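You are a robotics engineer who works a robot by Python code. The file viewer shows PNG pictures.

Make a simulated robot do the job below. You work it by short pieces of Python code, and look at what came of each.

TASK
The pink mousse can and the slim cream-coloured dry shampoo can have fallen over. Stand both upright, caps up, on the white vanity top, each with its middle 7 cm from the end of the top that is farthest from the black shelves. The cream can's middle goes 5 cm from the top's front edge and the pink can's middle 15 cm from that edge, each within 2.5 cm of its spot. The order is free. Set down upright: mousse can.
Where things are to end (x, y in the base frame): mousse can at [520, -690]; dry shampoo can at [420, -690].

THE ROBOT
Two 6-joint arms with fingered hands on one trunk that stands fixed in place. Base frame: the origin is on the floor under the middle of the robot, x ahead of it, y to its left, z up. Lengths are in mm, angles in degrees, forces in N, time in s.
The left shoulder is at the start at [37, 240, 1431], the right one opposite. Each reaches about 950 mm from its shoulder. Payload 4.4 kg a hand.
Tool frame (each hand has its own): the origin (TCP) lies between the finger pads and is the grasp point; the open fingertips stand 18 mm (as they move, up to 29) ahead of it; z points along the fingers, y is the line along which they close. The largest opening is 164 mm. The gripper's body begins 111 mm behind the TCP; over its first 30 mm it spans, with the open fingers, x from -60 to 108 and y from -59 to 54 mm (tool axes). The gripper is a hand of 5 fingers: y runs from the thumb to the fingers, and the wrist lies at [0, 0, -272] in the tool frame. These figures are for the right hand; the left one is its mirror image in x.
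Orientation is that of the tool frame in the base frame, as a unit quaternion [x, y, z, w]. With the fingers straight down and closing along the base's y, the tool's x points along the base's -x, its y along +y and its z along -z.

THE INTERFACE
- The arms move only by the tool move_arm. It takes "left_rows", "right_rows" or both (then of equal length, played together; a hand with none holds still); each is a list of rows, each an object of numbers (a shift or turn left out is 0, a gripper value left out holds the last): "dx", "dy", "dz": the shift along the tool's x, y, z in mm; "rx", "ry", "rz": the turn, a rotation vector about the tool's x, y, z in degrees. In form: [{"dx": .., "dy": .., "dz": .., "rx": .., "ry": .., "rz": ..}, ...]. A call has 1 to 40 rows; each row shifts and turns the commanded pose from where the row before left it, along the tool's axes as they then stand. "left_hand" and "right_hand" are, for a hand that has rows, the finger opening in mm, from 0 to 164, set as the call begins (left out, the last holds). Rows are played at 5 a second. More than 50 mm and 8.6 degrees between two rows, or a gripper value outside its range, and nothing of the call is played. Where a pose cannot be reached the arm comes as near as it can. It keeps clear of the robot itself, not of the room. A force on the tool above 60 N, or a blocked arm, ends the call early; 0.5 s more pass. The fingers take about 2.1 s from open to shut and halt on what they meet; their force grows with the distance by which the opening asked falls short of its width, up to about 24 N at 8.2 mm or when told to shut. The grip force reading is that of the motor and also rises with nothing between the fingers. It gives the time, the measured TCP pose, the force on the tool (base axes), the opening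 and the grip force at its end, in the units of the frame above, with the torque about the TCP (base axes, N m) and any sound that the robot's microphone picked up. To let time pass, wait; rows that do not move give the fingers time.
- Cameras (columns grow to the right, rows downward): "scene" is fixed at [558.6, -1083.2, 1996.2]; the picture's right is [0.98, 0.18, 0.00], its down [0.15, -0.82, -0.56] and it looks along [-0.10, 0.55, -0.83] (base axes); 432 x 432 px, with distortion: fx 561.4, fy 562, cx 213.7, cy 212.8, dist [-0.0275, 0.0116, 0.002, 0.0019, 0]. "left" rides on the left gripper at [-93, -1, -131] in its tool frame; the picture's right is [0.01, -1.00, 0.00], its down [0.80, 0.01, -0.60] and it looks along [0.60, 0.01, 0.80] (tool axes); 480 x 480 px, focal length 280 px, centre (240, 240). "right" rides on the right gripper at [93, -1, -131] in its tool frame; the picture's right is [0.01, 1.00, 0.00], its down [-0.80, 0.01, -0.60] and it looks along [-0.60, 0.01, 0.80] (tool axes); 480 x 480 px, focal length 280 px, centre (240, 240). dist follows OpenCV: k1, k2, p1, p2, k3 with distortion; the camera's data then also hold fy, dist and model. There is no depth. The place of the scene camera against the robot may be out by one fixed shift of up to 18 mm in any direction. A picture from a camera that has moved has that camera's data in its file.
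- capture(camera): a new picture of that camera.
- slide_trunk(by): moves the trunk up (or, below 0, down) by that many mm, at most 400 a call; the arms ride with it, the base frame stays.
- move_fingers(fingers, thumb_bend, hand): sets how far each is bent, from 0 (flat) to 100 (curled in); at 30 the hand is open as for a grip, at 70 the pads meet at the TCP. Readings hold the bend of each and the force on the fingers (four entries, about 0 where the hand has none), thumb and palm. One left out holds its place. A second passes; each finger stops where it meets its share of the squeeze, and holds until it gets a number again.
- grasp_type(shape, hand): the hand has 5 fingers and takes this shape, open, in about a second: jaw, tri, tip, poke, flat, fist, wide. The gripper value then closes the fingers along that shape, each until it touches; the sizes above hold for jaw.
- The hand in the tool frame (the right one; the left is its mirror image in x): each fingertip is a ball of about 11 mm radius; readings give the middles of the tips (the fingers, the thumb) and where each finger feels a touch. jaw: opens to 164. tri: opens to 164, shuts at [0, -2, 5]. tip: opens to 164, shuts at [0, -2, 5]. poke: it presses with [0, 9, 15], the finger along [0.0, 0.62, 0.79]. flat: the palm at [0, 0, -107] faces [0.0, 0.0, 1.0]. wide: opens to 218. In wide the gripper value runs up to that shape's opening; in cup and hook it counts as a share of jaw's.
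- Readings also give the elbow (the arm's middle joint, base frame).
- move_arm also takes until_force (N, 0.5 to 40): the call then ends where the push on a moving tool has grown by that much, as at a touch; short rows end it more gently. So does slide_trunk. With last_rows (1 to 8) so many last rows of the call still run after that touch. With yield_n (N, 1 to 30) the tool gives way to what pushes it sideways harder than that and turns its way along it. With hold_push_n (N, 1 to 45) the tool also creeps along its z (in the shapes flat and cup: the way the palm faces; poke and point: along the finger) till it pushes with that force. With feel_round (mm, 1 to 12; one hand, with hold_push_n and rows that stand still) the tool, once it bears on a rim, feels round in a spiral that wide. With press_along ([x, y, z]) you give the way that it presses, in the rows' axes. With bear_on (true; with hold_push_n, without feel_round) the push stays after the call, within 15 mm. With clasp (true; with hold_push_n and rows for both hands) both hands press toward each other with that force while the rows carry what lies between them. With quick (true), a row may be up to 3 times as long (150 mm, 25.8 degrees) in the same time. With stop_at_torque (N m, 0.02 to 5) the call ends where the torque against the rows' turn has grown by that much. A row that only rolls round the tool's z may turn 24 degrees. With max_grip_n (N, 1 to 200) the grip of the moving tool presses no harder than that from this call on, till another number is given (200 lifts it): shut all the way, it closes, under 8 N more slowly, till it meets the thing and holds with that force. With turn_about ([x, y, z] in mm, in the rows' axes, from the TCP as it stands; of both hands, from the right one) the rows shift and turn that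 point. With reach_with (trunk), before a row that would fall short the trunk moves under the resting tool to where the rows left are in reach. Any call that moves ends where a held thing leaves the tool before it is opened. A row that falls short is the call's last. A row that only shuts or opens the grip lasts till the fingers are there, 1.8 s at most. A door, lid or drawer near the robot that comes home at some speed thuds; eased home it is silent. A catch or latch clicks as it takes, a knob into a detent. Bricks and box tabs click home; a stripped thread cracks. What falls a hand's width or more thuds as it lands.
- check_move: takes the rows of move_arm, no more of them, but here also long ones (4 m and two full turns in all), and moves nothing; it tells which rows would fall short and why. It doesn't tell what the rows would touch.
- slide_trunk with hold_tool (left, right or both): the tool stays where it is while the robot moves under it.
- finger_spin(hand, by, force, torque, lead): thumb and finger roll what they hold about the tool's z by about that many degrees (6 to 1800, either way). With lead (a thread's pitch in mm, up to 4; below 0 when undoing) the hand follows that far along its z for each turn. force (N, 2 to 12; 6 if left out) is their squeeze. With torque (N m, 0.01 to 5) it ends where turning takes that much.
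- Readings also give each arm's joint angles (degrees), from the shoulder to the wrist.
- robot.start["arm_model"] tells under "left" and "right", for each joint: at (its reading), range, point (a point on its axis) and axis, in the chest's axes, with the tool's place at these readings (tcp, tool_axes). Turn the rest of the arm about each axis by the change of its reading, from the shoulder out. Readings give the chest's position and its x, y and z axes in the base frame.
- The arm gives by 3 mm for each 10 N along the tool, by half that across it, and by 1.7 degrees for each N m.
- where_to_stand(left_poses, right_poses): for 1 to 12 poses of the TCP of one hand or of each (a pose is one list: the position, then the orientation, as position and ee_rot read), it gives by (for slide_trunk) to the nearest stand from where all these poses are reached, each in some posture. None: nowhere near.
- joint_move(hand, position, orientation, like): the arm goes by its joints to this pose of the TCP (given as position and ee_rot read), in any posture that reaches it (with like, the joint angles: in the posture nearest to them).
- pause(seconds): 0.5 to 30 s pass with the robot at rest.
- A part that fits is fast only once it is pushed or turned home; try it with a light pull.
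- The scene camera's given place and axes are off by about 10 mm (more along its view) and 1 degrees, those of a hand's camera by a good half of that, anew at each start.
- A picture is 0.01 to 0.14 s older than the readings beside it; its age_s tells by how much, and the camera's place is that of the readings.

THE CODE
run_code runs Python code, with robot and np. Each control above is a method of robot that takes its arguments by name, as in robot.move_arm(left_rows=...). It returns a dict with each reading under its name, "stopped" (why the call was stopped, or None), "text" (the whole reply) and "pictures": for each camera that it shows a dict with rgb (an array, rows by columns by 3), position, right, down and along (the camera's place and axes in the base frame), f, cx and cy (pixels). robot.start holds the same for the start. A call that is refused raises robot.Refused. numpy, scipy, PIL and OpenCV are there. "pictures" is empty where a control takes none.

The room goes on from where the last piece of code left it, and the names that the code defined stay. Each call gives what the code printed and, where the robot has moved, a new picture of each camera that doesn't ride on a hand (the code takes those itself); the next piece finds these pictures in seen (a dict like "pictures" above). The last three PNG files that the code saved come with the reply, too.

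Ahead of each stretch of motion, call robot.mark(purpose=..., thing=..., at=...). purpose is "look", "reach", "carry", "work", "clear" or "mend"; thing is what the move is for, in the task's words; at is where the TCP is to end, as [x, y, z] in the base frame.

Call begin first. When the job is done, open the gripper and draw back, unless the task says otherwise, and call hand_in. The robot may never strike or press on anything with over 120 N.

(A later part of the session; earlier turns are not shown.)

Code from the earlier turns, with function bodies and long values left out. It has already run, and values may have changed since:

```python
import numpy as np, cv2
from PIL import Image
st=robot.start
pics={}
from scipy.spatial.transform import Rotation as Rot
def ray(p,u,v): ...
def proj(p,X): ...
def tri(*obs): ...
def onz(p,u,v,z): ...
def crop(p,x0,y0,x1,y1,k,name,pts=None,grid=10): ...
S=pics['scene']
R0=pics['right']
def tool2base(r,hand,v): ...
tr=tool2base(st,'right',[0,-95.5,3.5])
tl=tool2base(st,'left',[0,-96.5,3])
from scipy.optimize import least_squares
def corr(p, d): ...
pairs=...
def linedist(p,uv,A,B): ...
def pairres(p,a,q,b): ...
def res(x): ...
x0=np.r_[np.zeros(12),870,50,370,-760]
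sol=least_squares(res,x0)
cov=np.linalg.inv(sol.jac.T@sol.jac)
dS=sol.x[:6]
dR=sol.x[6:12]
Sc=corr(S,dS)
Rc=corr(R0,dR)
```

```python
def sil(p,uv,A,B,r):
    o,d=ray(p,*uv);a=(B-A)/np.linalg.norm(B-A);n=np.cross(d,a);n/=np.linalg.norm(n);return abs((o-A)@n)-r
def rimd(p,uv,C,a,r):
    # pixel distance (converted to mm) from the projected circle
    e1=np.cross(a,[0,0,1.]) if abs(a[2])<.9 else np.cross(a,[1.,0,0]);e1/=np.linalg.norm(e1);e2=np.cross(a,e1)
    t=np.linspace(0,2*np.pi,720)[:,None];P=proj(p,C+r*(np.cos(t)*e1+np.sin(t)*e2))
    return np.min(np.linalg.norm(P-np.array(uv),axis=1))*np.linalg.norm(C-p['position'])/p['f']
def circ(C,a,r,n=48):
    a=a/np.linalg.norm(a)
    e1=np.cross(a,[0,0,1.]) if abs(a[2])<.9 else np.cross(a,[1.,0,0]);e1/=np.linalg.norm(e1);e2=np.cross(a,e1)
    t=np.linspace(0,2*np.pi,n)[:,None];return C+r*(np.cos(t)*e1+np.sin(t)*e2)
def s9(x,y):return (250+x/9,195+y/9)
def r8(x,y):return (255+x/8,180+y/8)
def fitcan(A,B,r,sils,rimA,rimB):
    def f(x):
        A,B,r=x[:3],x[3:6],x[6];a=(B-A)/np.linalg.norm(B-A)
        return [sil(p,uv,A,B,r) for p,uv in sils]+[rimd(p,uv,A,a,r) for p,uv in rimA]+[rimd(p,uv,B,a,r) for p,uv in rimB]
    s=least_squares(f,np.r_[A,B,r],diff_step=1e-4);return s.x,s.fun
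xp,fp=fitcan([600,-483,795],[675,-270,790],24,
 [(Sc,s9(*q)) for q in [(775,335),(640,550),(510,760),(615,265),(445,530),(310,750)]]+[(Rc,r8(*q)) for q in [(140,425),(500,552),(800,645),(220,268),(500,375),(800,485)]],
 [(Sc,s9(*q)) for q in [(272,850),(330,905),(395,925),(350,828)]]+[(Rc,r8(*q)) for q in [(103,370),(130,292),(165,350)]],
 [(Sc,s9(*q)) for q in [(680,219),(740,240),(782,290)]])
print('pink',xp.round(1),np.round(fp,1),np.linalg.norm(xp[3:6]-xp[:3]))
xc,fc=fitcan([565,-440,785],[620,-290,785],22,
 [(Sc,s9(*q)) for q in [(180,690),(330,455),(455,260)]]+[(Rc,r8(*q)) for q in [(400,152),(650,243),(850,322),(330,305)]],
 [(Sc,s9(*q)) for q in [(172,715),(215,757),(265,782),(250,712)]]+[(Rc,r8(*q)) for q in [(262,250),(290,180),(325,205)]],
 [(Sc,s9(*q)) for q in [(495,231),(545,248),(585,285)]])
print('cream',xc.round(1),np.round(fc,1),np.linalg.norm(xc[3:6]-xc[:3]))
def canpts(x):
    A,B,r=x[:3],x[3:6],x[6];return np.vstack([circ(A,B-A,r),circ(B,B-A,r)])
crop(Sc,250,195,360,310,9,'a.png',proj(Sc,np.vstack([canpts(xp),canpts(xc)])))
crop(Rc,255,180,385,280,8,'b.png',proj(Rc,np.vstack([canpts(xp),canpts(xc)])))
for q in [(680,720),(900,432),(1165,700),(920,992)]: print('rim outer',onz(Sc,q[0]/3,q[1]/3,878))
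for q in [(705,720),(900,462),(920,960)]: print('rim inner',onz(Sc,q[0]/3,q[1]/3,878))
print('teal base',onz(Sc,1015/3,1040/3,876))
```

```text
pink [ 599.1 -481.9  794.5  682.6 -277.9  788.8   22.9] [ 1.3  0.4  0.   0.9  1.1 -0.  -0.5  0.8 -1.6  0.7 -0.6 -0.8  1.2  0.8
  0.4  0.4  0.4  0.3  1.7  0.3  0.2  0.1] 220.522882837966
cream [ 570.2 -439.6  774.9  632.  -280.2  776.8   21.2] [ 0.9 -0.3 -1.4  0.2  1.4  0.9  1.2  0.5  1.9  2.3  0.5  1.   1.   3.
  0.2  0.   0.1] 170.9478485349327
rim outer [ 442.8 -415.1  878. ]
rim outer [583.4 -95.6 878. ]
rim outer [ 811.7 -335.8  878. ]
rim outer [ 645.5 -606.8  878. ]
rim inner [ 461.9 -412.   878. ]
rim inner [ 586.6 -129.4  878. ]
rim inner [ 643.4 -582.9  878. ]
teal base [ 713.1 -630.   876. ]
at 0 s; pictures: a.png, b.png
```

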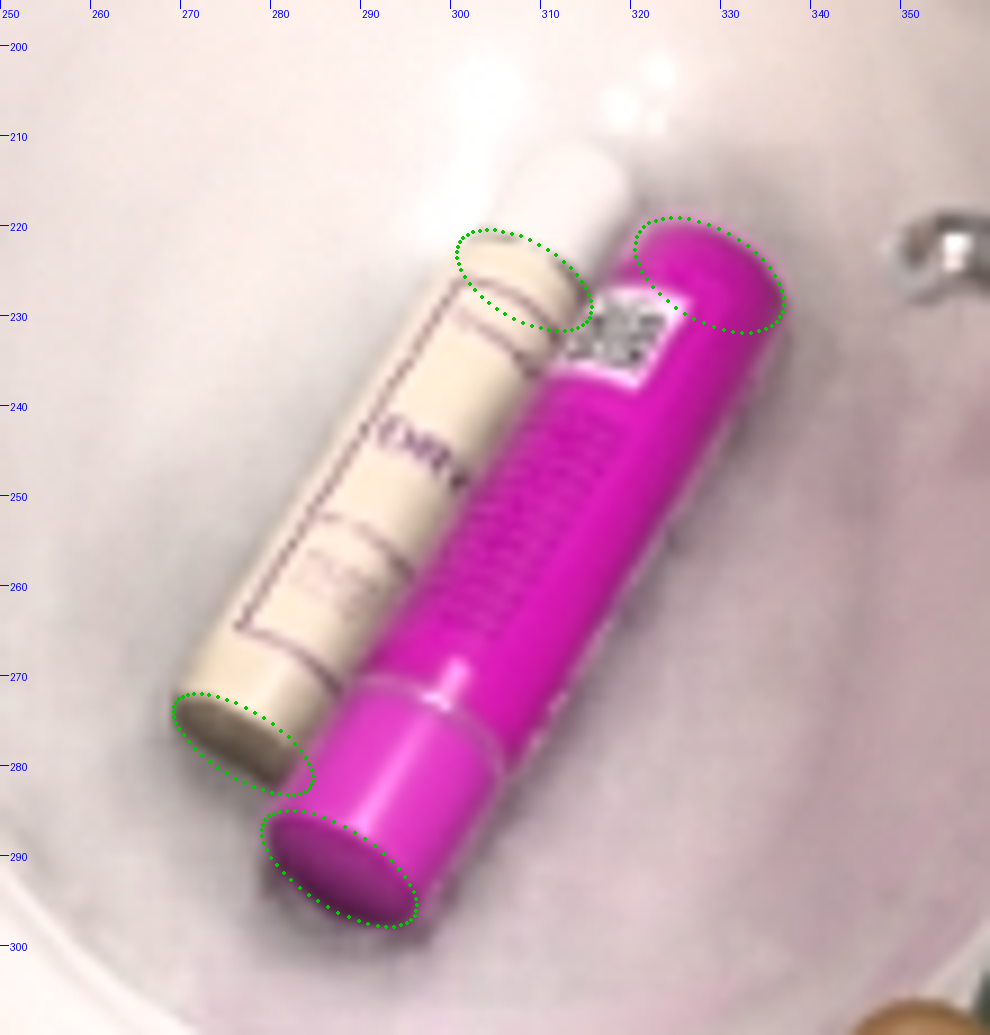

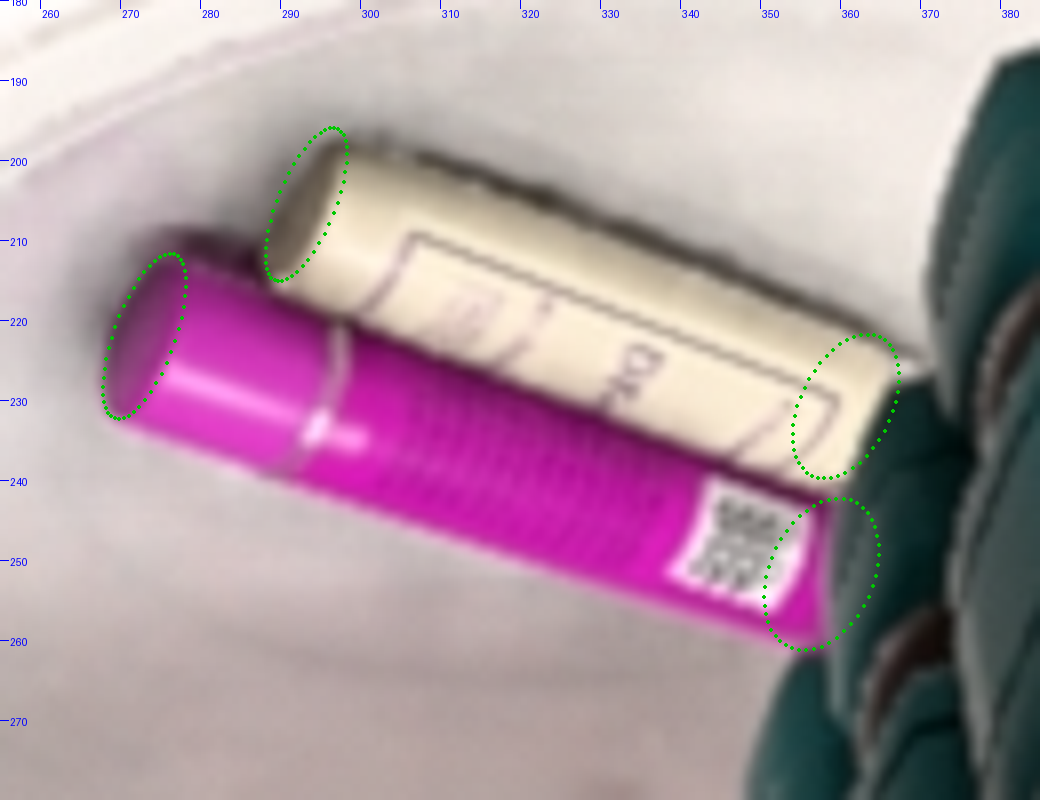

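```python
AM=st['arm_model']['right'];q0=np.array(AM['at']);PT=np.array(AM['point']);AX=np.array(AM['axis']);RG=np.array(AM['range'])
T0=np.array(AM['tcp']);R00=np.array(AM['tool_axes']).T
def fk(q,chest,cax):
    R=np.eye(3);t=np.zeros(3);pts=[]
    for i in range(7):
        pts.append(R@PT[i]+t)
        if i==2: continue
        Ri=Rot.from_rotvec(AX[i]/np.linalg.norm(AX[i])*np.radians(q[i]-q0[i])).as_matrix()
        t=t+R@(PT[i]-Ri@PT[i]);R=R@Ri
    C=np.array(cax).T
    return chest+C@(R@T0+t),C@R@R00,np.array([chest+C@p for p in pts])
ch0=np.array(st['chest position']);ca0=st['chest axes']
print(fk(q0,ch0,ca0)[:2])
idx=[0,1,3,4,5,6]
def ik(P,R,qs,chest,cax=ca0):
    def f(x):
        q=np.zeros(7);q[idx]=x;p,r,_=fk(q,chest,cax)
        return np.r_[p-P,300*Rot.from_matrix(R.T@r).as_rotvec()]
    s=least_squares(f,np.clip(np.array(qs)[idx],RG[idx,0]+.01,RG[idx,1]-.01),bounds=(RG[idx,0],RG[idx,1]))
    q=np.zeros(7);q[idx]=s.x;return q,np.linalg.norm(s.fun)
def frame(x,z):
    z=np.array(z,float);z/=np.linalg.norm(z);x=np.array(x,float);x-=z*(x@z);x/=np.linalg.norm(x);return np.stack([x,np.cross(z,x),z],1)
def interp(P0,R0_,P1,R1,n):
    rv=Rot.from_matrix(R0_.T@R1).as_rotvec()
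    return [(P0+(P1-P0)*s,R0_@Rot.from_rotvec(rv*s).as_matrix()) for s in np.linspace(0,1,n+1)[1:]]
def trace(keys,q,dz,n=8,verbose=True):
    chest=ch0+[0,0,dz]
    for (Pa,Ra),(Pb,Rb) in zip(keys[:-1],keys[1:]):
        worst=0;mj=0;m6=999
        for P,R in interp(np.array(Pa,float),Ra,np.array(Pb,float),Rb,n):
            qn,e=ik(P,R,q,chest);mj=max(mj,np.abs(qn-q).max());q=qn;worst=max(worst,e);m6=min(m6,abs(q[5]))
        if verbose:
            pts=fk(q,chest,ca0)[2];print(np.round(Pb),'q',q.round(),'err %.1f step %.0f min|q6| %.0f'%(worst,mj,m6),'elb',pts[3].round(),'wr',pts[5].round())
    return q
ap=np.array([-.378,-.926,0]);npk=np.array([.926,-.378,0]);up=np.array([0,0,1.])
def zh(deg):return np.array([np.cos(np.radians(deg)),np.sin(np.radians(deg)),0])
Rs=Rot.from_quat(st['right_ee_rot']).as_matrix();Ps=np.array(st['right_position'])
Rg=frame(ap,-up)
print('lever',tri((Sc,1112/3,657/3),(Rc,665/2,685/2)))
for dz in (-150,-220):
  print('dz',dz)
  q=ik(Ps+[0,0,dz],Rs,q0,ch0+[0,0,dz])[0]
  for opt in 'ab':
    print(opt)
    lean=np.radians(12);zc=-up*np.cos(lean)+npk*np.sin(lean)
    Rcg=frame(-ap if opt=='a' else ap,zc);sg=1 if opt=='a' else -1
    keys=[(Ps+[0,0,dz],Rs),([635,-415,920],Rg),([635,-415,805],Rg),([600,-440,980],Rg),([520,-680,1050],frame(up,zh(-70))),([520,-680,1020],frame(up,zh(-70))),([490,-590,1060],frame(up,zh(-70))),
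     ([590,-360,950],Rcg),([610,-360,785],Rcg),([560,-380,980],Rcg),([410,-690,1000],frame(sg*up,zh(-25))),([410,-690,965],frame(sg*up,zh(-25))),([330,-650,980],frame(sg*up,zh(-25)))]
    trace(keys,q,dz)
```

```text
(array([ 368.90669, -559.65025, 1157.20701]), array([[-1.00006486e+00, -2.27700000e-05,  2.50000000e-03],
       [ 2.35000000e-05,  1.00000825e+00, -8.00000000e-04],
       [-2.50000000e-03, -8.00000000e-04, -1.00007311e+00]]))
lever (array([ 751.3, -373.9,  980.1]), [0.8, 0.8])
dz -150
a
[ 635 -415  920] q [  50.   32.    0.   56. -152.  108.   19.] err 7.9 step 15 min|q6| 103 elb [ 317. -383. 1117.] wr [ 635. -415. 1192.]
[ 635 -415  805] q [  47.   27.    0.   43. -156.   92.   15.] err 0.0 step 2 min|q6| 92 elb [ 312. -362. 1092.] wr [ 635. -415. 1077.]
[ 600 -440  980] q [  47.   39.    0.   66. -144.  115.   21.] err 12.2 step 5 min|q6| 96 elb [ 297. -423. 1125.] wr [ 601. -447. 1246.]
[ 520 -680 1050] q [ -12.   92.    0.  118. -164.   82.   11.] err 154.5 step 17 min|q6| 82 elb [  27. -596. 1282.] wr [ 329. -487. 1215.]
[ 520 -680 1020] q [ -10.   87.    0.  116. -164.   81.    6.] err 167.9 step 1 min|q6| 81 elb [  25. -595. 1249.] wr [ 334. -495. 1204.]
[ 490 -590 1060] q [ -50.  147.    0.  127. -159.   83.   75.] err 166.3 step 62 min|q6| 78 elb [ 198. -463. 1475.] wr [ 289. -419. 1163.]
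[ 590 -360  950] q [ -39.  147.    0.  114.  -29.   10. -166.] err 158.5 step 99 min|q6| 4 elb [ 172. -453. 1507.] wr [ 375. -450. 1250.]
[ 610 -360  785] q [ -55.  147.    0.  112.  -90.   -9. -111.] err 244.3 step 92 min|q6| 1 elb [ 206. -467. 1460.] wr [ 337. -485. 1160.]
[ 560 -380  980] q [ -43.  147.    0.  113. -164.   -6.  -32.] err 226.5 step 33 min|q6| 4 elb [ 182. -456. 1497.] wr [ 369. -460. 1228.]
[ 410 -690 1000] q [ -40.   70.    0.  105.  -70.  -42. -127.] err 93.5 step 101 min|q6| 2 elb [-106. -564. 1187.] wr [ 163. -575. 1000.]
[ 410 -690  965] q [ -36.   62.    0.  100.  -78.  -37. -126.] err 0.0 step 1 min|q6| 37 elb [-114. -543. 1137.] wr [ 163. -575.  965.]
[ 330 -650  980] q [ -52.   66.    0.  113.  -79.  -50. -124.] err 0.0 step 2 min|q6| 39 elb [-159. -544. 1200.] wr [  83. -535.  980.]
b
[ 635 -415  920] q [  50.   32.    0.   56. -152.  108.   19.] err 7.9 step 15 min|q6| 103 elb [ 317. -383. 1117.] wr [ 635. -415. 1192.]
[ 635 -415  805] q [  47.   27.    0.   43. -156.   92.   15.] err 0.0 step 2 min|q6| 92 elb [ 312. -362. 1092.] wr [ 635. -415. 1077.]
[ 600 -440  980] q [  47.   39.    0.   66. -144.  115.   21.] err 12.2 step 5 min|q6| 96 elb [ 297. -423. 1125.] wr [ 601. -447. 1246.]
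[ 520 -680 1050] q [ -12.   92.    0.  118. -164.   82.   11.] err 154.5 step 17 min|q6| 82 elb [  27. -596. 1282.] wr [ 329. -487. 1215.]
[ 520 -680 1020] q [ -10.   87.    0.  116. -164.   81.    6.] err 167.9 step 1 min|q6| 81 elb [  25. -595. 1249.] wr [ 334. -495. 1204.]
[ 490 -590 1060] q [ -50.  147.    0.  127. -159.   83.   75.] err 166.3 step 62 min|q6| 78 elb [ 198. -463. 1475.] wr [ 289. -419. 1163.]
[ 590 -360  950] q [-39. 147.   0. 114. -29.  10.  14.] err 158.5 step 45 min|q6| 10 elb [ 172. -453. 1507.] wr [ 375. -450. 1250.]
[ 610 -360  785] q [ -55.  147.    0.  112.   90.    9. -110.] err 244.4 step 27 min|q6| 4 elb [ 206. -467. 1460.] wr [ 337. -485. 1160.]
[ 560 -380  980] q [-36. 147.   0. 113. -39.  15.  25.] err 226.6 step 36 min|q6| 4 elb [ 165. -451. 1515.] wr [ 380. -446. 1267.]
[ 410 -690 1000] q [-40.  70.   0. 105. -70. -42.  53.] err 63.7 step 39 min|q6| 3 elb [-106. -564. 1187.] wr [ 164. -575. 1000.]
[ 410 -690  965] q [-36.  62.   0. 100. -78. -37.  54.] err 0.0 step 1 min|q6| 37 elb [-114. -543. 1137.] wr [ 164. -575.  965.]
[ 330 -650  980] q [-52.  66.   0. 113. -79. -50.  56.] err 0.0 step 2 min|q6| 39 elb [-159. -544. 1200.] wr [  84. -535.  980.]
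dz -220
a
[ 635 -415  920] q [  54.   34.    0.   58. -150.  115.   20.] err 26.8 step 14 min|q6| 103 elb [ 330. -390. 1077.] wr [ 636. -416. 1191.]
[ 635 -415  805] q [  48.   30.    0.   52. -154.  103.   18.] err 0.0 step 2 min|q6| 103 elb [ 312. -376. 1033.] wr [ 635. -415. 1077.]
[ 600 -440  980] q [  52.   42.    0.   63. -140.  115.   21.] err 46.1 step 3 min|q6| 106 elb [ 309. -434. 1090.] wr [ 603. -468. 1229.]
[ 520 -680 1050] q [ -50.  147.    0.  114. -156.   76.   69.] err 111.6 step 70 min|q6| 76 elb [ 198. -463. 1404.] wr [ 345. -470. 1111.]
[ 520 -680 1020] q [ -54.  147.    0.  114. -158.   75.   72.] err 95.8 step 0 min|q6| 75 elb [ 204. -466. 1395.] wr [ 336. -477. 1095.]
[ 490 -590 1060] q [ -42.  147.    0.  129. -154.   85.   69.] err 99.7 step 2 min|q6| 76 elb [ 181. -456. 1428.] wr [ 306. -403. 1129.]
[ 590 -360  950] q [ -31.  147.    0.  113.  -35.   18. -157.] err 139.0 step 76 min|q6| 11 elb [ 152. -447. 1456.] wr [ 389. -439. 1230.]
[ 610 -360  785] q [ -49.  147.    0.  112. -126.   -5.  -72.] err 209.3 step 101 min|q6| 2 elb [ 195. -461. 1410.] wr [ 355. -472. 1124.]
[ 560 -380  980] q [ -39.  147.    0.  111. -164.   -9.  -31.] err 193.5 step 30 min|q6| 5 elb [ 173. -453. 1437.] wr [ 383. -460. 1186.]
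[ 410 -690 1000] q [ -24.  105.    0.  118. -164.   59.   15.] err 180.0 step 94 min|q6| 6 elb [  35. -585. 1286.] wr [ 313. -501. 1135.]
[ 410 -690  965] q [ -22.   93.    0.  107. -164.   41.   -1.] err 183.6 step 4 min|q6| 41 elb [   9. -596. 1215.] wr [ 313. -565. 1098.]
[ 330 -650  980] q [ -57.  147.    0.  139. -164.   97.   80.] err 192.5 step 57 min|q6| 54 elb [ 210. -470. 1383.] wr [ 217. -387. 1066.]
b
[ 635 -415  920] q [  54.   34.    0.   58. -150.  115.   20.] err 26.8 step 14 min|q6| 103 elb [ 330. -390. 1077.] wr [ 636. -416. 1191.]
[ 635 -415  805] q [  48.   30.    0.   52. -154.  103.   18.] err 0.0 step 2 min|q6| 103 elb [ 312. -376. 1033.] wr [ 635. -415. 1077.]
[ 600 -440  980] q [  52.   42.    0.   63. -140.  115.   21.] err 46.1 step 3 min|q6| 106 elb [ 309. -434. 1090.] wr [ 603. -468. 1229.]
[ 520 -680 1050] q [ -50.  147.    0.  114. -156.   76.   69.] err 111.6 step 70 min|q6| 76 elb [ 198. -463. 1404.] wr [ 345. -470. 1111.]
[ 520 -680 1020] q [ -54.  147.    0.  114. -158.   75.   72.] err 95.8 step 0 min|q6| 75 elb [ 204. -466. 1395.] wr [ 336. -477. 1095.]
[ 490 -590 1060] q [ -42.  147.    0.  129. -154.   85.   69.] err 99.7 step 2 min|q6| 76 elb [ 181. -456. 1428.] wr [ 306. -403. 1129.]
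[ 590 -360  950] q [-31. 147.   0. 113. -35.  18.  23.] err 138.9 step 27 min|q6| 18 elb [ 152. -447. 1456.] wr [ 389. -439. 1230.]
[ 610 -360  785] q [-49. 147.   0. 112.  50.   5. -69.] err 209.4 step 24 min|q6| 5 elb [ 195. -461. 1410.] wr [ 356. -473. 1125.]
[ 560 -380  980] q [-27. 147.   0. 112. -40.  25.  28.] err 193.5 step 30 min|q6| 5 elb [ 142. -445. 1463.] wr [ 394. -435. 1253.]
[ 410 -690 1000] q [ -17.   90.    0.  107. -164.   45.  172.] err 184.8 step 53 min|q6| 12 elb [  14. -596. 1200.] wr [ 327. -557. 1111.]
[ 410 -690  965] q [ -21.   88.    0.  100. -164.   30.  172.] err 184.7 step 2 min|q6| 30 elb [ 1.00e+00 -5.95e+02  1.19e+03] wr [ 309. -604. 1079.]
[ 330 -650  980] q [ -16.   88.    0.  131. -164.   78.  172.] err 229.5 step 8 min|q6| 37 elb [  14. -596. 1189.] wr [ 288. -429. 1123.]
at 0 s; pictures: none, as the robot has not moved
```

```python
def pose(r,hand='right'):return np.array(r[hand+'_position'],float),Rot.from_quat(r[hand+'_ee_rot']).as_matrix()
def torows(P,R,poses):
    rows=[]
    for P1,R1 in poses:
        d=R.T@(P1-P);w=np.degrees(Rot.from_matrix(R.T@R1).as_rotvec())
        rows.append(dict(dx=float(d[0]),dy=float(d[1]),dz=float(d[2]),rx=float(w[0]),ry=float(w[1]),rz=float(w[2])));P,R=P1,R1
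    return rows
def rowmax(rows):
    return max(np.linalg.norm([r['dx'],r['dy'],r['dz']]) for r in rows),max(np.linalg.norm([r['rx'],r['ry'],r['rz']]) for r in rows)
def ease(n,ramp=.25):
    t=np.linspace(0,1,2001);v=np.minimum(1,np.minimum(t,1-t)/ramp);v=np.sin(v*np.pi/2)+.05;s=np.cumsum(v);s=(s-s[0])/(s[-1]-s[0]);return np.interp(np.linspace(0,1,n+1)[1:],t,s)
def bez(ctrl,s):
    c=[np.array(x,float) for x in ctrl]
    while len(c)>1:c=[a+(b-a)*s for a,b in zip(c[:-1],c[1:])]
    return c[0]
def slerp(Ra,Rb,s):return Ra@Rot.from_rotvec(Rot.from_matrix(Ra.T@Rb).as_rotvec()*s).as_matrix()
def follow(poses,q,chest,every=1):
    for i,(P,R) in enumerate(poses):
        q,e=ik(P,R,q,chest)
        if i%every==0 or i==len(poses)-1: print(i,np.round(P),q.round(),round(e,1))
    return q
for dz in (-90,-120,-150):
    c=ch0+[0,0,dz];print('dz',dz)
    for P in ([645,-420,800],[640,-417,900],[620,-417,930]):
        q,e=ik(np.array(P),Rg,[47,27,0,43,-156,92,15],c);print(' grasp',P,q.round(),round(e,1))
    for hd in (-10,-25,-40,-60):
        q,e=ik(np.array([520,-690,1021])-12*zh(hd),frame(up,zh(hd)),[-20,60,0,95,-75,-25,-120],c);pts=fk(q,c,ca0)[2];print(' pink',hd,q.round(),round(e,1),pts[3].round())
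    for hd in (-10,-25,-40):
        q,e=ik(np.array([420,-690,975])-12*zh(hd),frame(up,zh(hd)),[-20,60,0,95,-75,-25,-120],c);pts=fk(q,c,ca0)[2];print(' cream',hd,q.round(),round(e,1),pts[3].round())
Ph=np.array([641,-380,0])+35*ap+12*npk+[0,0,1020]
path=[(bez([Ps,Ps*[.5,.5,0]+Ph*[.5,.5,0]+[0,0,1060],Ph],s),slerp(Rs,Rg,s)) for s in ease(13)]
follow(path,q0,ch0)
rows=torows(Ps,Rs,path);print(rowmax(rows))
print(robot.check_move(right_rows=rows)['text'])
```

```text
dz -90
 grasp [645, -420, 800] [  58.   25.    0.   10. -158.   71.    8.] 4.2
 grasp [640, -417, 900] [  48.   29.    0.   45. -155.   97.   16.] 0.0
 grasp [620, -417, 930] [  45.   31.    0.   57. -153.  104.   19.] 0.0
 pink -10 [ -19.   59.    0.   81. -127.  -22.  -81.] 0.0 [ -42. -544. 1156.]
 pink -25 [ -18.   54.    0.   92.  -71.  -26. -142.] 0.0 [ -44. -525. 1128.]
 pink -40 [ -12.   45.    0.   96.  -53.  -41. -169.] 0.0 [ -19. -491. 1083.]
 pink -60 [  -0.   32.    0.   87.  -64.  -58. -172.] 28.0 [  50. -429. 1032.]
 cream -10 [ -31.   57.    0.   82. -131.  -34.  -77.] 0.0 [-103. -531. 1165.]
 cream -25 [ -31.   52.    0.   93.  -92.  -32. -121.] 0.0 [-114. -512. 1142.]
 cream -40 [ -26.   44.    0.  100.  -68.  -42. -153.] 0.0 [-100. -481. 1098.]
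dz -120
 grasp [645, -420, 800] [  53.   26.    0.   25. -157.   81.   11.] 0.0
 grasp [640, -417, 900] [  49.   30.    0.   49. -154.  101.   17.] 0.0
 grasp [620, -417, 930] [  46.   32.    0.   60. -151.  108.   20.] 0.0
 pink -10 [ -21.   64.    0.   86. -115.  -22.  -88.] 0.0 [ -47. -558. 1155.]
 pink -25 [ -20.   59.    0.   96.  -62.  -29. -146.] 0.0 [ -47. -541. 1124.]
 pink -40 [ -13.   49.    0.  101.  -47.  -44. -172.] 0.8 [ -22. -508. 1072.]
 pink -60 [  -1.   34.    0.   90.  -62.  -59. -172.] 40.3 [  45. -442. 1010.]
 cream -10 [ -35.   62.    0.   87. -121.  -34.  -83.] 0.0 [-108. -546. 1167.]
 cream -25 [ -34.   57.    0.   98.  -83.  -35. -125.] 0.0 [-116. -530. 1142.]
 cream -40 [ -28.   49.    0.  104.  -61.  -45. -156.] 0.0 [-104. -500. 1091.]
dz -150
 grasp [645, -420, 800] [  51.   27.    0.   35. -157.   88.   13.] 0.0
 grasp [640, -417, 900] [  50.   31.    0.   52. -153.  105.   18.] 0.0
 grasp [620, -417, 930] [  47.   33.    0.   62. -150.  111.   21.] 0.0
 pink -10 [ -24.   70.    0.   90. -103.  -23.  -95.] 0.0 [ -49. -571. 1159.]
 pink -25 [ -22.   64.    0.  100.  -55.  -32. -148.] 0.0 [ -48. -558. 1126.]
 pink -40 [ -14.   54.    0.  104.  -43.  -47. -172.] 4.9 [ -25. -527. 1067.]
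 pink -60 [  -2.   38.    0.   94.  -59.  -59. -172.] 51.8 [  38. -457.  991.]
 cream -10 [ -39.   69.    0.   91. -111.  -36.  -88.] 0.0 [-107. -561. 1175.]
 cream -25 [ -37.   64.    0.  103.  -75.  -39. -128.] 0.0 [-114. -548. 1149.]
 cream -40 [ -30.   54.    0.  109.  -55.  -49. -157.] 0.0 [-104. -521. 1089.]
0 [ 382. -559. 1149.] [  3.  87.   0. 101. -92.  93. 100.] 0.0
1 [ 398. -550. 1137.] [  8.  79.   0.  99. -99. 100.  96.] 0.0
2 [ 421. -538. 1123.] [  14.   71.    0.   97. -107.  105.   89.] 0.0
3 [ 446. -524. 1107.] [  18.   63.    0.   94. -115.  110.   82.] 0.0
4 [ 470. -510. 1093.] [  22.   56.    0.   91. -122.  112.   73.] 0.0
5 [ 495. -497. 1080.] [  26.   51.    0.   87. -128.  113.   65.] 0.0
6 [ 519. -483. 1067.] [  30.   46.    0.   82. -134.  113.   56.] 0.0
7 [ 544. -470. 1056.] [  33.   42.    0.   77. -139.  112.   48.] 0.0
8 [ 568. -456. 1045.] [  37.   38.    0.   72. -144.  110.   40.] 0.0
9 [ 593. -442. 1036.] [  40.   35.    0.   65. -148.  108.   32.] 0.0
10 [ 616. -430. 1027.] [  44.   32.    0.   58. -151.  105.   24.] 0.0
11 [ 632. -421. 1022.] [  47.   31.    0.   52. -153.  102.   19.] 0.0
12 [ 639. -417. 1020.] [  49.   30.    0.   50. -154.  101.   17.] 0.0
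(np.float64(31.887122211605146), np.float64(6.316857163135669))
every row is in reach
right fingertips at the last pose, as now bent (base frame): [[533.0, -421.0, 1016.0], [544.0, -394.0, 1016.0], [554.0, -368.0, 1016.0], [565.0, -341.0, 1016.0], [724.0, -452.0, 1019.0]]
at 0 s; pictures: scene
```

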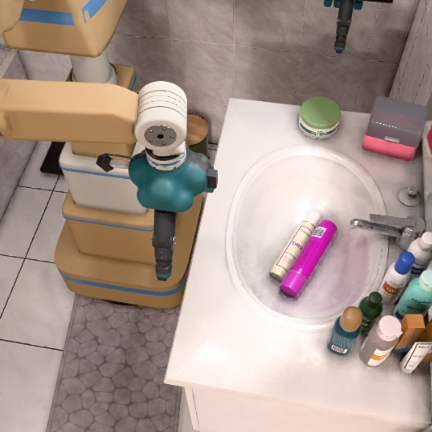

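```python
def brief(r):
    print('t',r['t'],'stopped',r['stopped']);
    for k in ['right_position','right_ee_rot','right_force','right_torque','right_grip_width','right_grasp_force','right_bend','right_finger forces','right_fingertips','right_joint angles','chest position']:print(' ',k,r.get(k))
    for k in r:
        if 'touch' in k or 'sound' in k: print(' ',k,r[k])
def snap(name,k=2,cam='right'):
    r=robot.capture(camera=cam);p=r['pictures'][cam]
    Image.fromarray(p['rgb']).resize((p['rgb'].shape[1]*k,p['rgb'].shape[0]*k),Image.BICUBIC).save(name);return p
robot.mark(purpose='reach',thing='pink mousse can',at=[635,-415,803])
r=robot.move_arm(right_rows=rows,right_hand=68);brief(r);r1=r
R1=snap('a.png');S1=snap('b.png',3,'scene')
```

```text
t 3.1 stopped None
  right_position [636.6, -416.1, 1021.4]
  right_ee_rot [-0.558, 0.83, 0.001, -0.001]
  right_force [0.7, -0.2, -0.5]
  right_torque [0.04, 0.01, 0.01]
  right_grip_width 67.2
  right_grasp_force 0.1
  right_bend [54.0, 54.0]
  right_finger forces [0.1, 0.1, 0.0, 0.0, 0.0, 0.0]
  right_fingertips [[42.9, 45.3, 5.5], [13.9, 45.4, 5.8], [-13.6, 44.5, 5.8], [-43.3, 44.5, 6.7], [0.0, -47.5, 2.9]]
  right_joint angles [46.1, 30.4, 0.0, 55.7, -153.2, 103.8, 18.6]
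  chest position [11.5, -2.6, 1421.5]
at 3 s; pictures: scene, a.png, b.png
```

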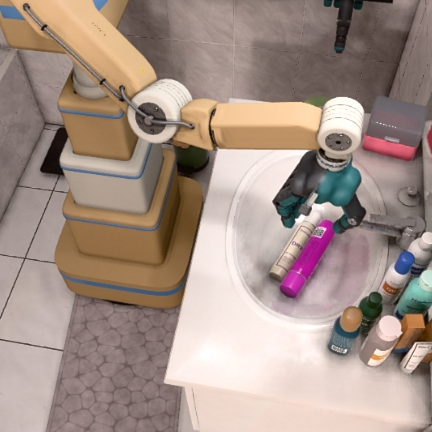

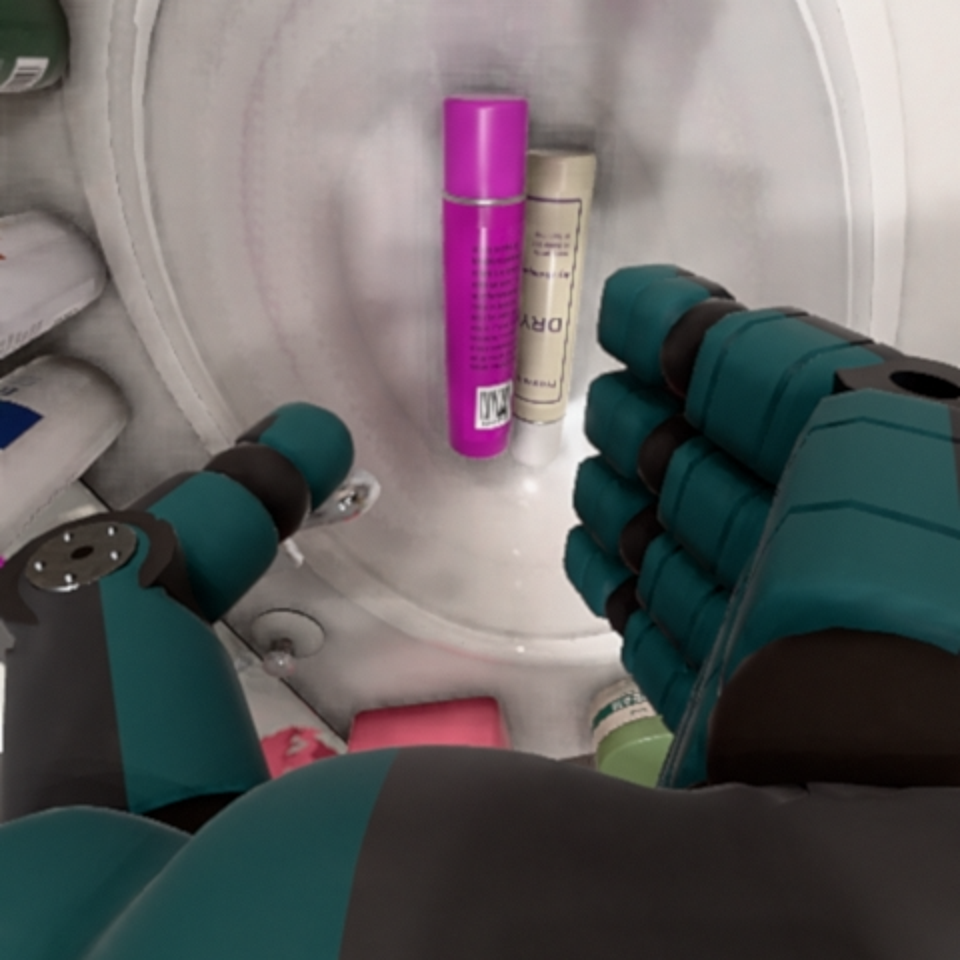

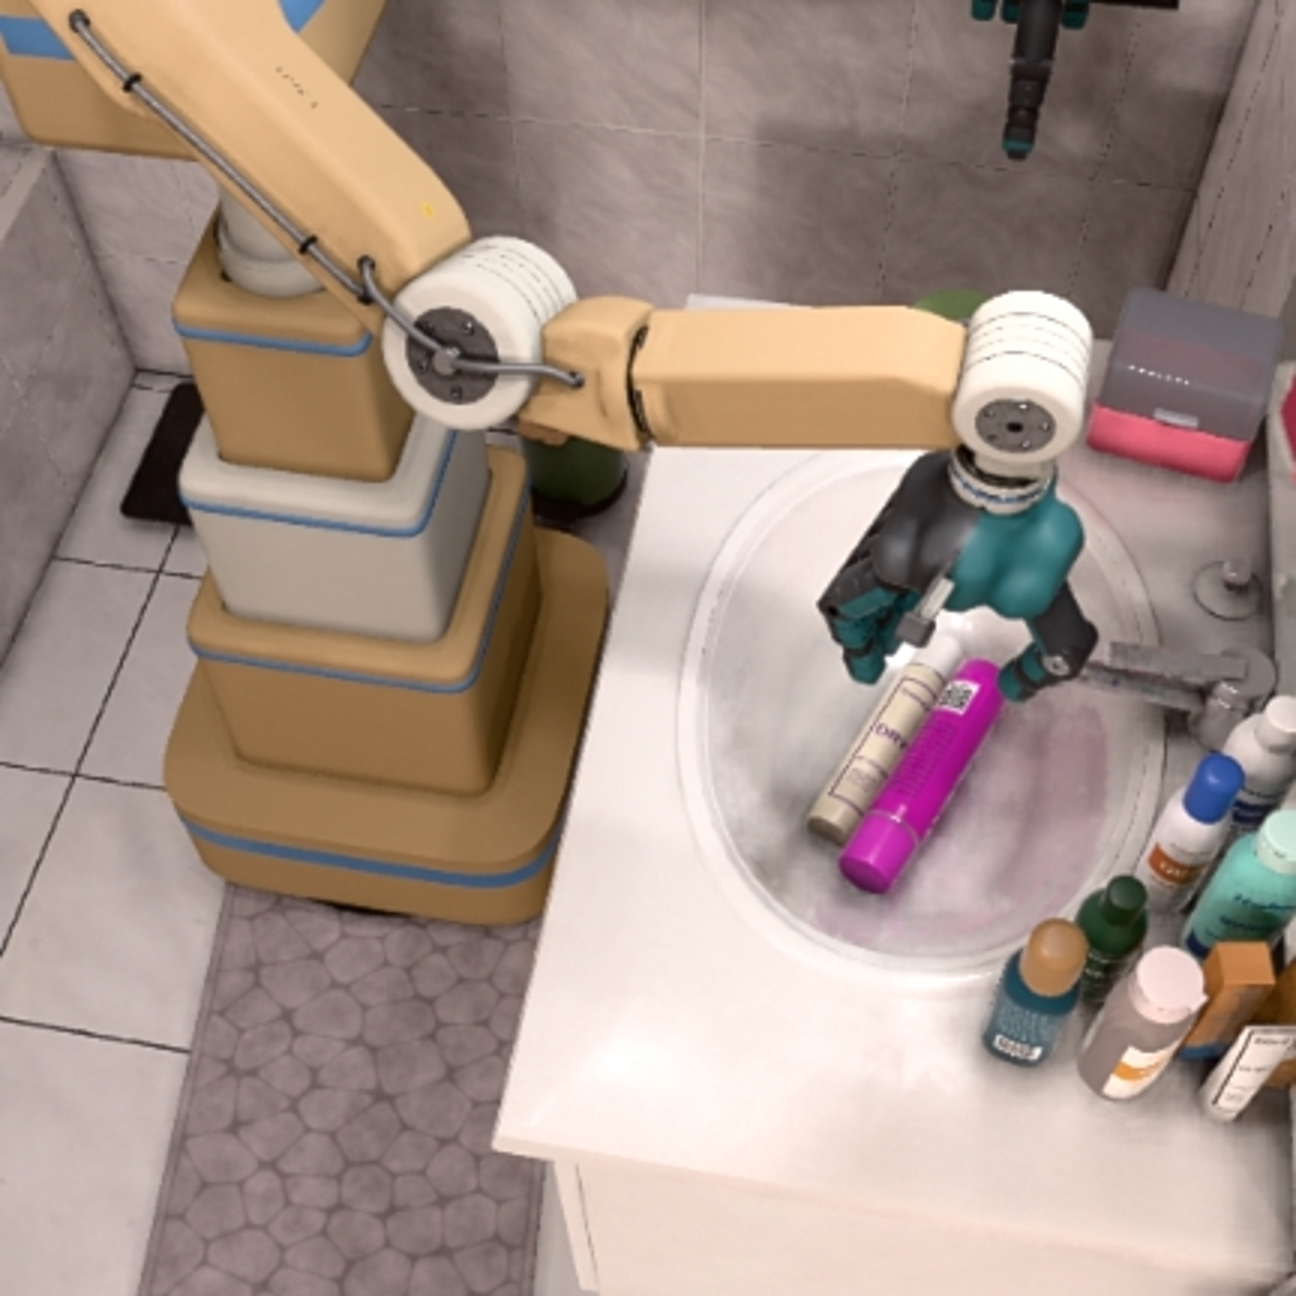

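```python
R1c=corr(R1,dR)
crop(R1c,205,35,315,145,9,'a.png',proj(R1c,np.vstack([canpts(xp),canpts(xc)])))
crop(R1c,205,135,315,245,9,'b.png',proj(R1c,np.vstack([canpts(xp),canpts(xc)])))
P,R=pose(r1)
tips=np.array(r1['right_fingertips'])@R.T+P
crop(S1,260,150,380,250,9,'c.png',proj(corr(S1,dS),tips))
print(proj(R1c,tips),proj(R1,tips))
```

```text
[[320.02970906 165.28000436]
 [310.7067902  212.75672037]
 [302.07929813 249.55813645]
 [295.51104076 281.59559343]
 [153.9340355  233.38376764]] [[332.68040873 161.32722063]
 [321.79945726 211.13754927]
 [312.00591376 249.36678549]
 [304.48550577 282.37415614]
 [159.03068525 232.40117348]]
at 3 s; pictures: a.png, b.png, c.png
```

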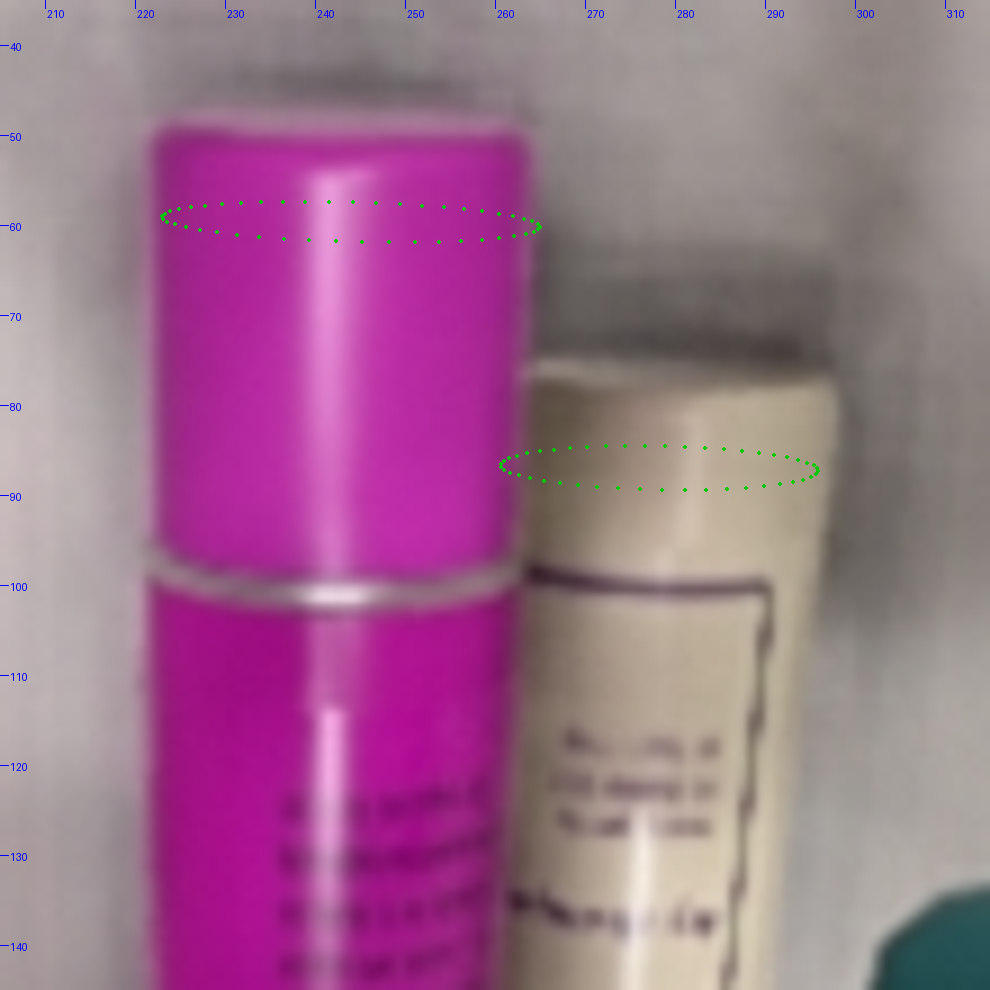

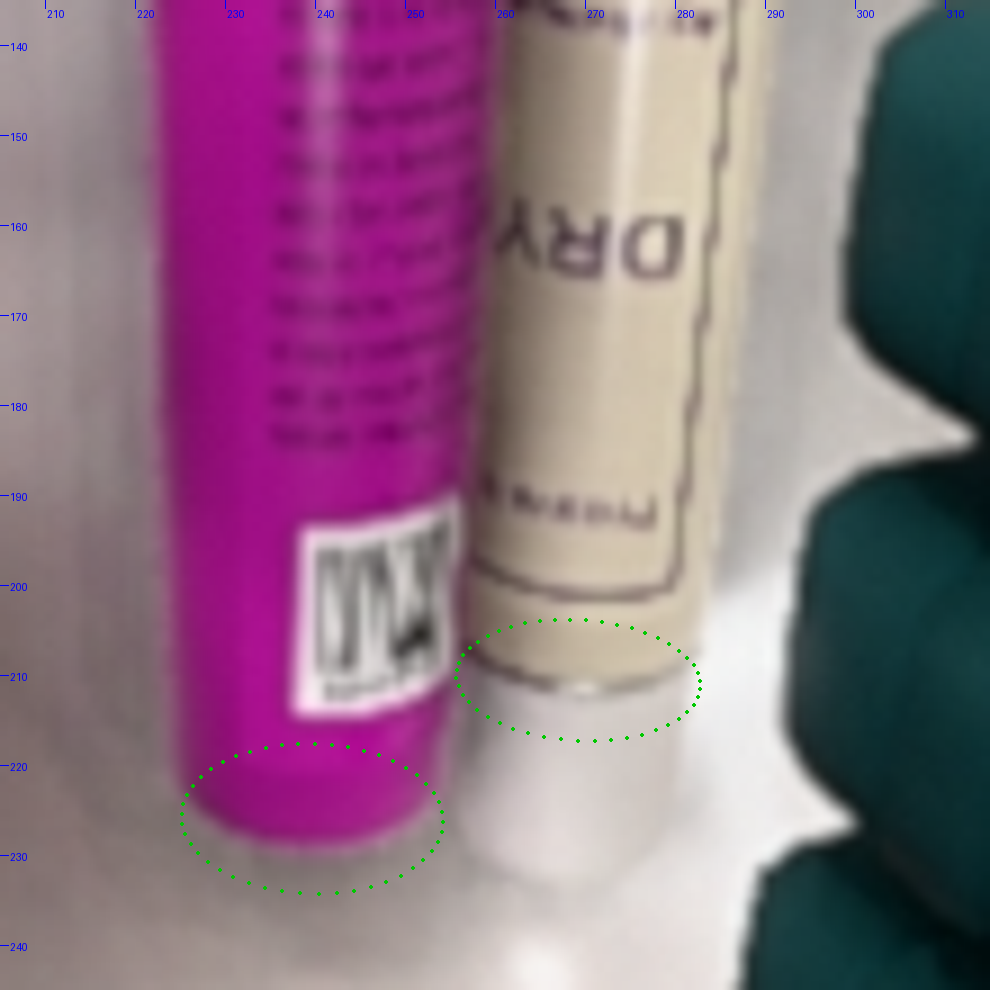

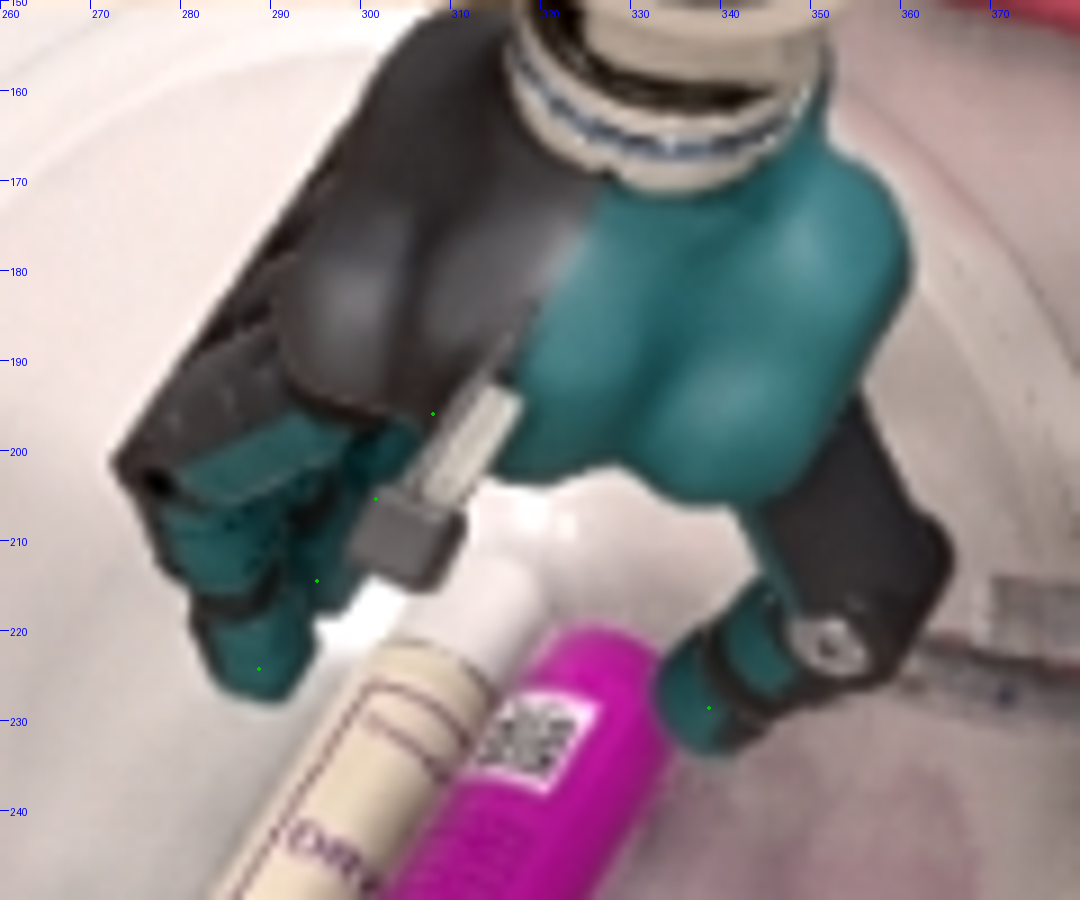

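```python
r=robot.slide_trunk(by=-135);brief(r);r2=r;print(r['left_position'])
R2=snap('a.png');S2=snap('b.png',3,'scene')
```

```text
t 5.3 stopped None
  right_position [635.8, -416.6, 887.9]
  right_ee_rot [-0.558, 0.83, 0.0, 0.001]
  right_force [-0.1, -0.4, -0.1]
  right_torque [0.04, 0.02, -0.01]
  right_grip_width 67.2
  right_grasp_force 0.0
  right_bend [54.0, 54.0]
  right_finger forces [0.0, 0.1, 0.0, 0.0, 0.0, 0.1]
  right_fingertips [[42.9, 45.3, 5.5], [13.9, 45.4, 5.8], [-13.6, 44.5, 5.8], [-43.3, 44.5, 6.7], [0.0, -47.5, 2.9]]
  right_joint angles [46.1, 30.7, 0.0, 56.7, -152.7, 103.9, 18.8]
  chest position [12.7, -2.7, 1288.4]
[653.4, 241.9, 871.5]
at 5 s; pictures: scene, a.png, b.png
```

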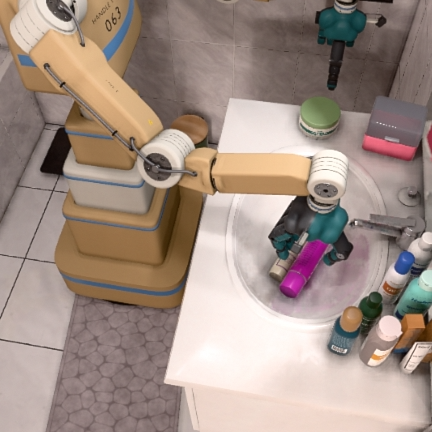

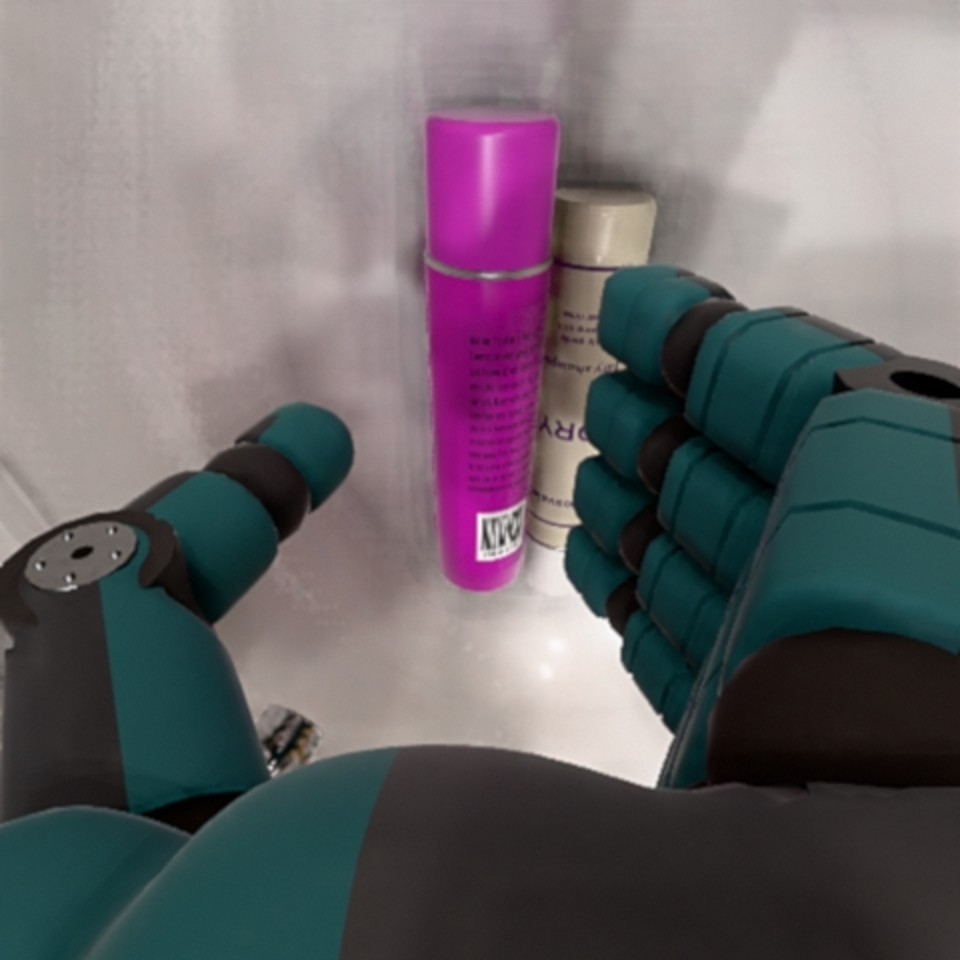

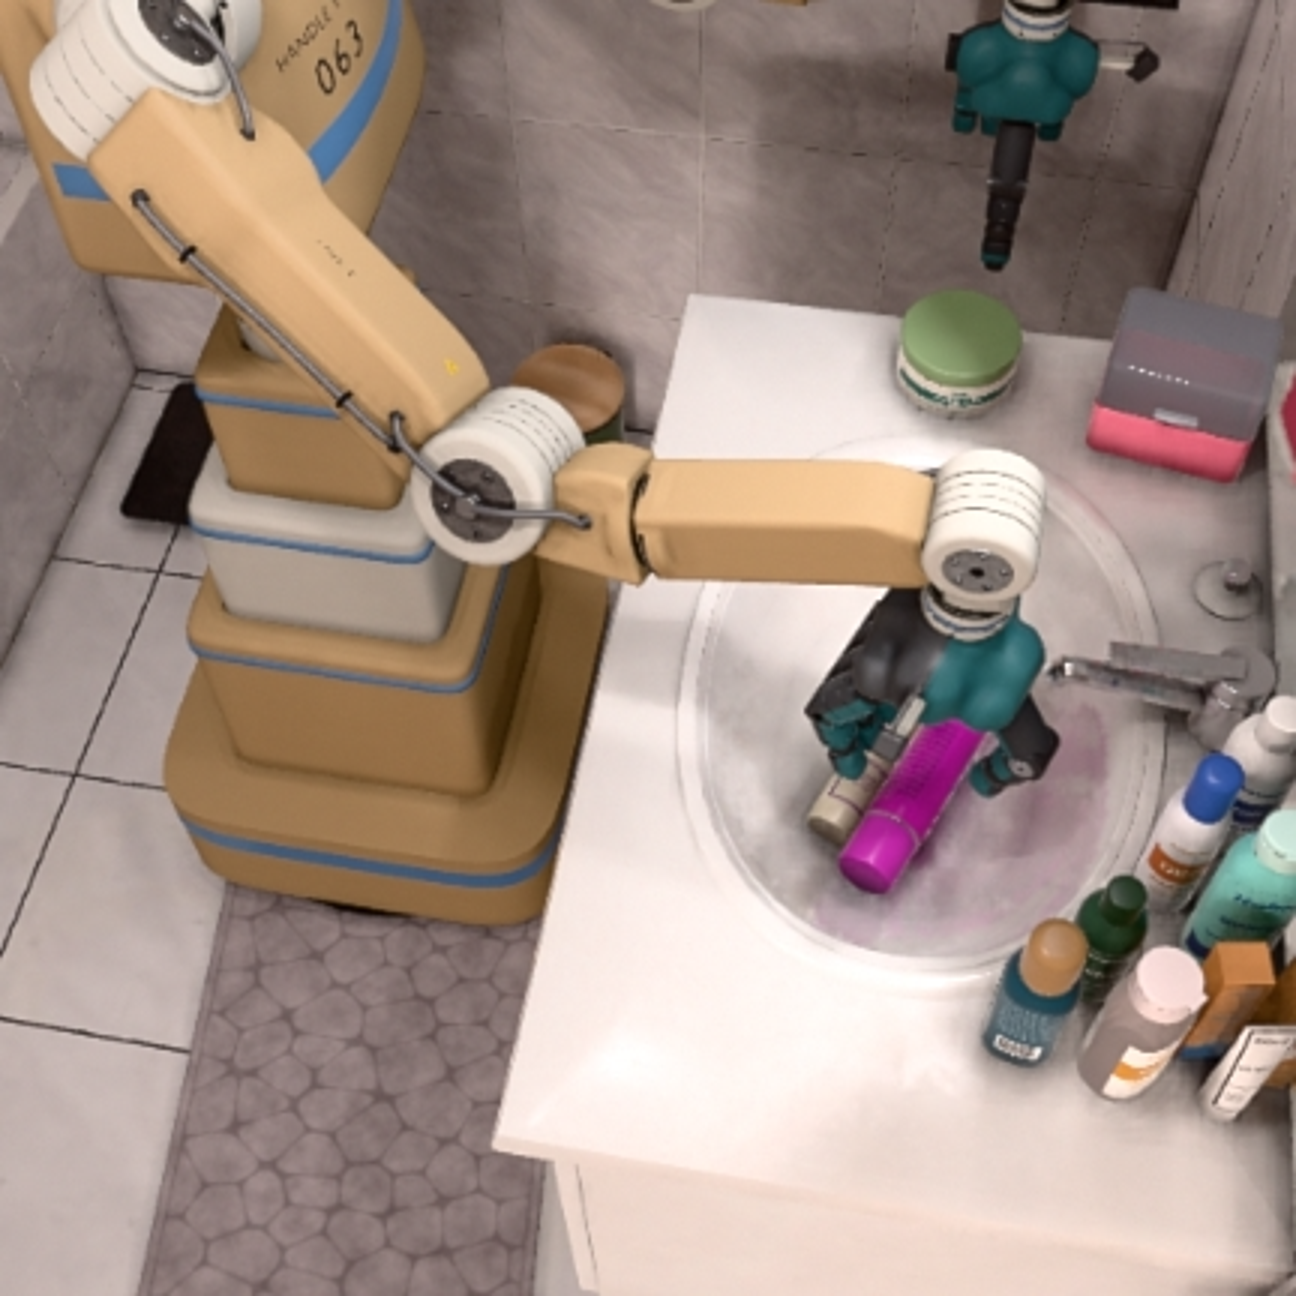

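```python
crop(R2,200,45,340,185,7,'a.png')
crop(R2,200,175,340,315,7,'b.png')
P,R=pose(r2)
tips2=np.array(r2['right_fingertips'])@R.T+P
crop(S2,260,200,380,300,9,'c.png',proj(corr(S2,dS),tips2))
```

```text
at 5 s; pictures: a.png, b.png, c.png
```

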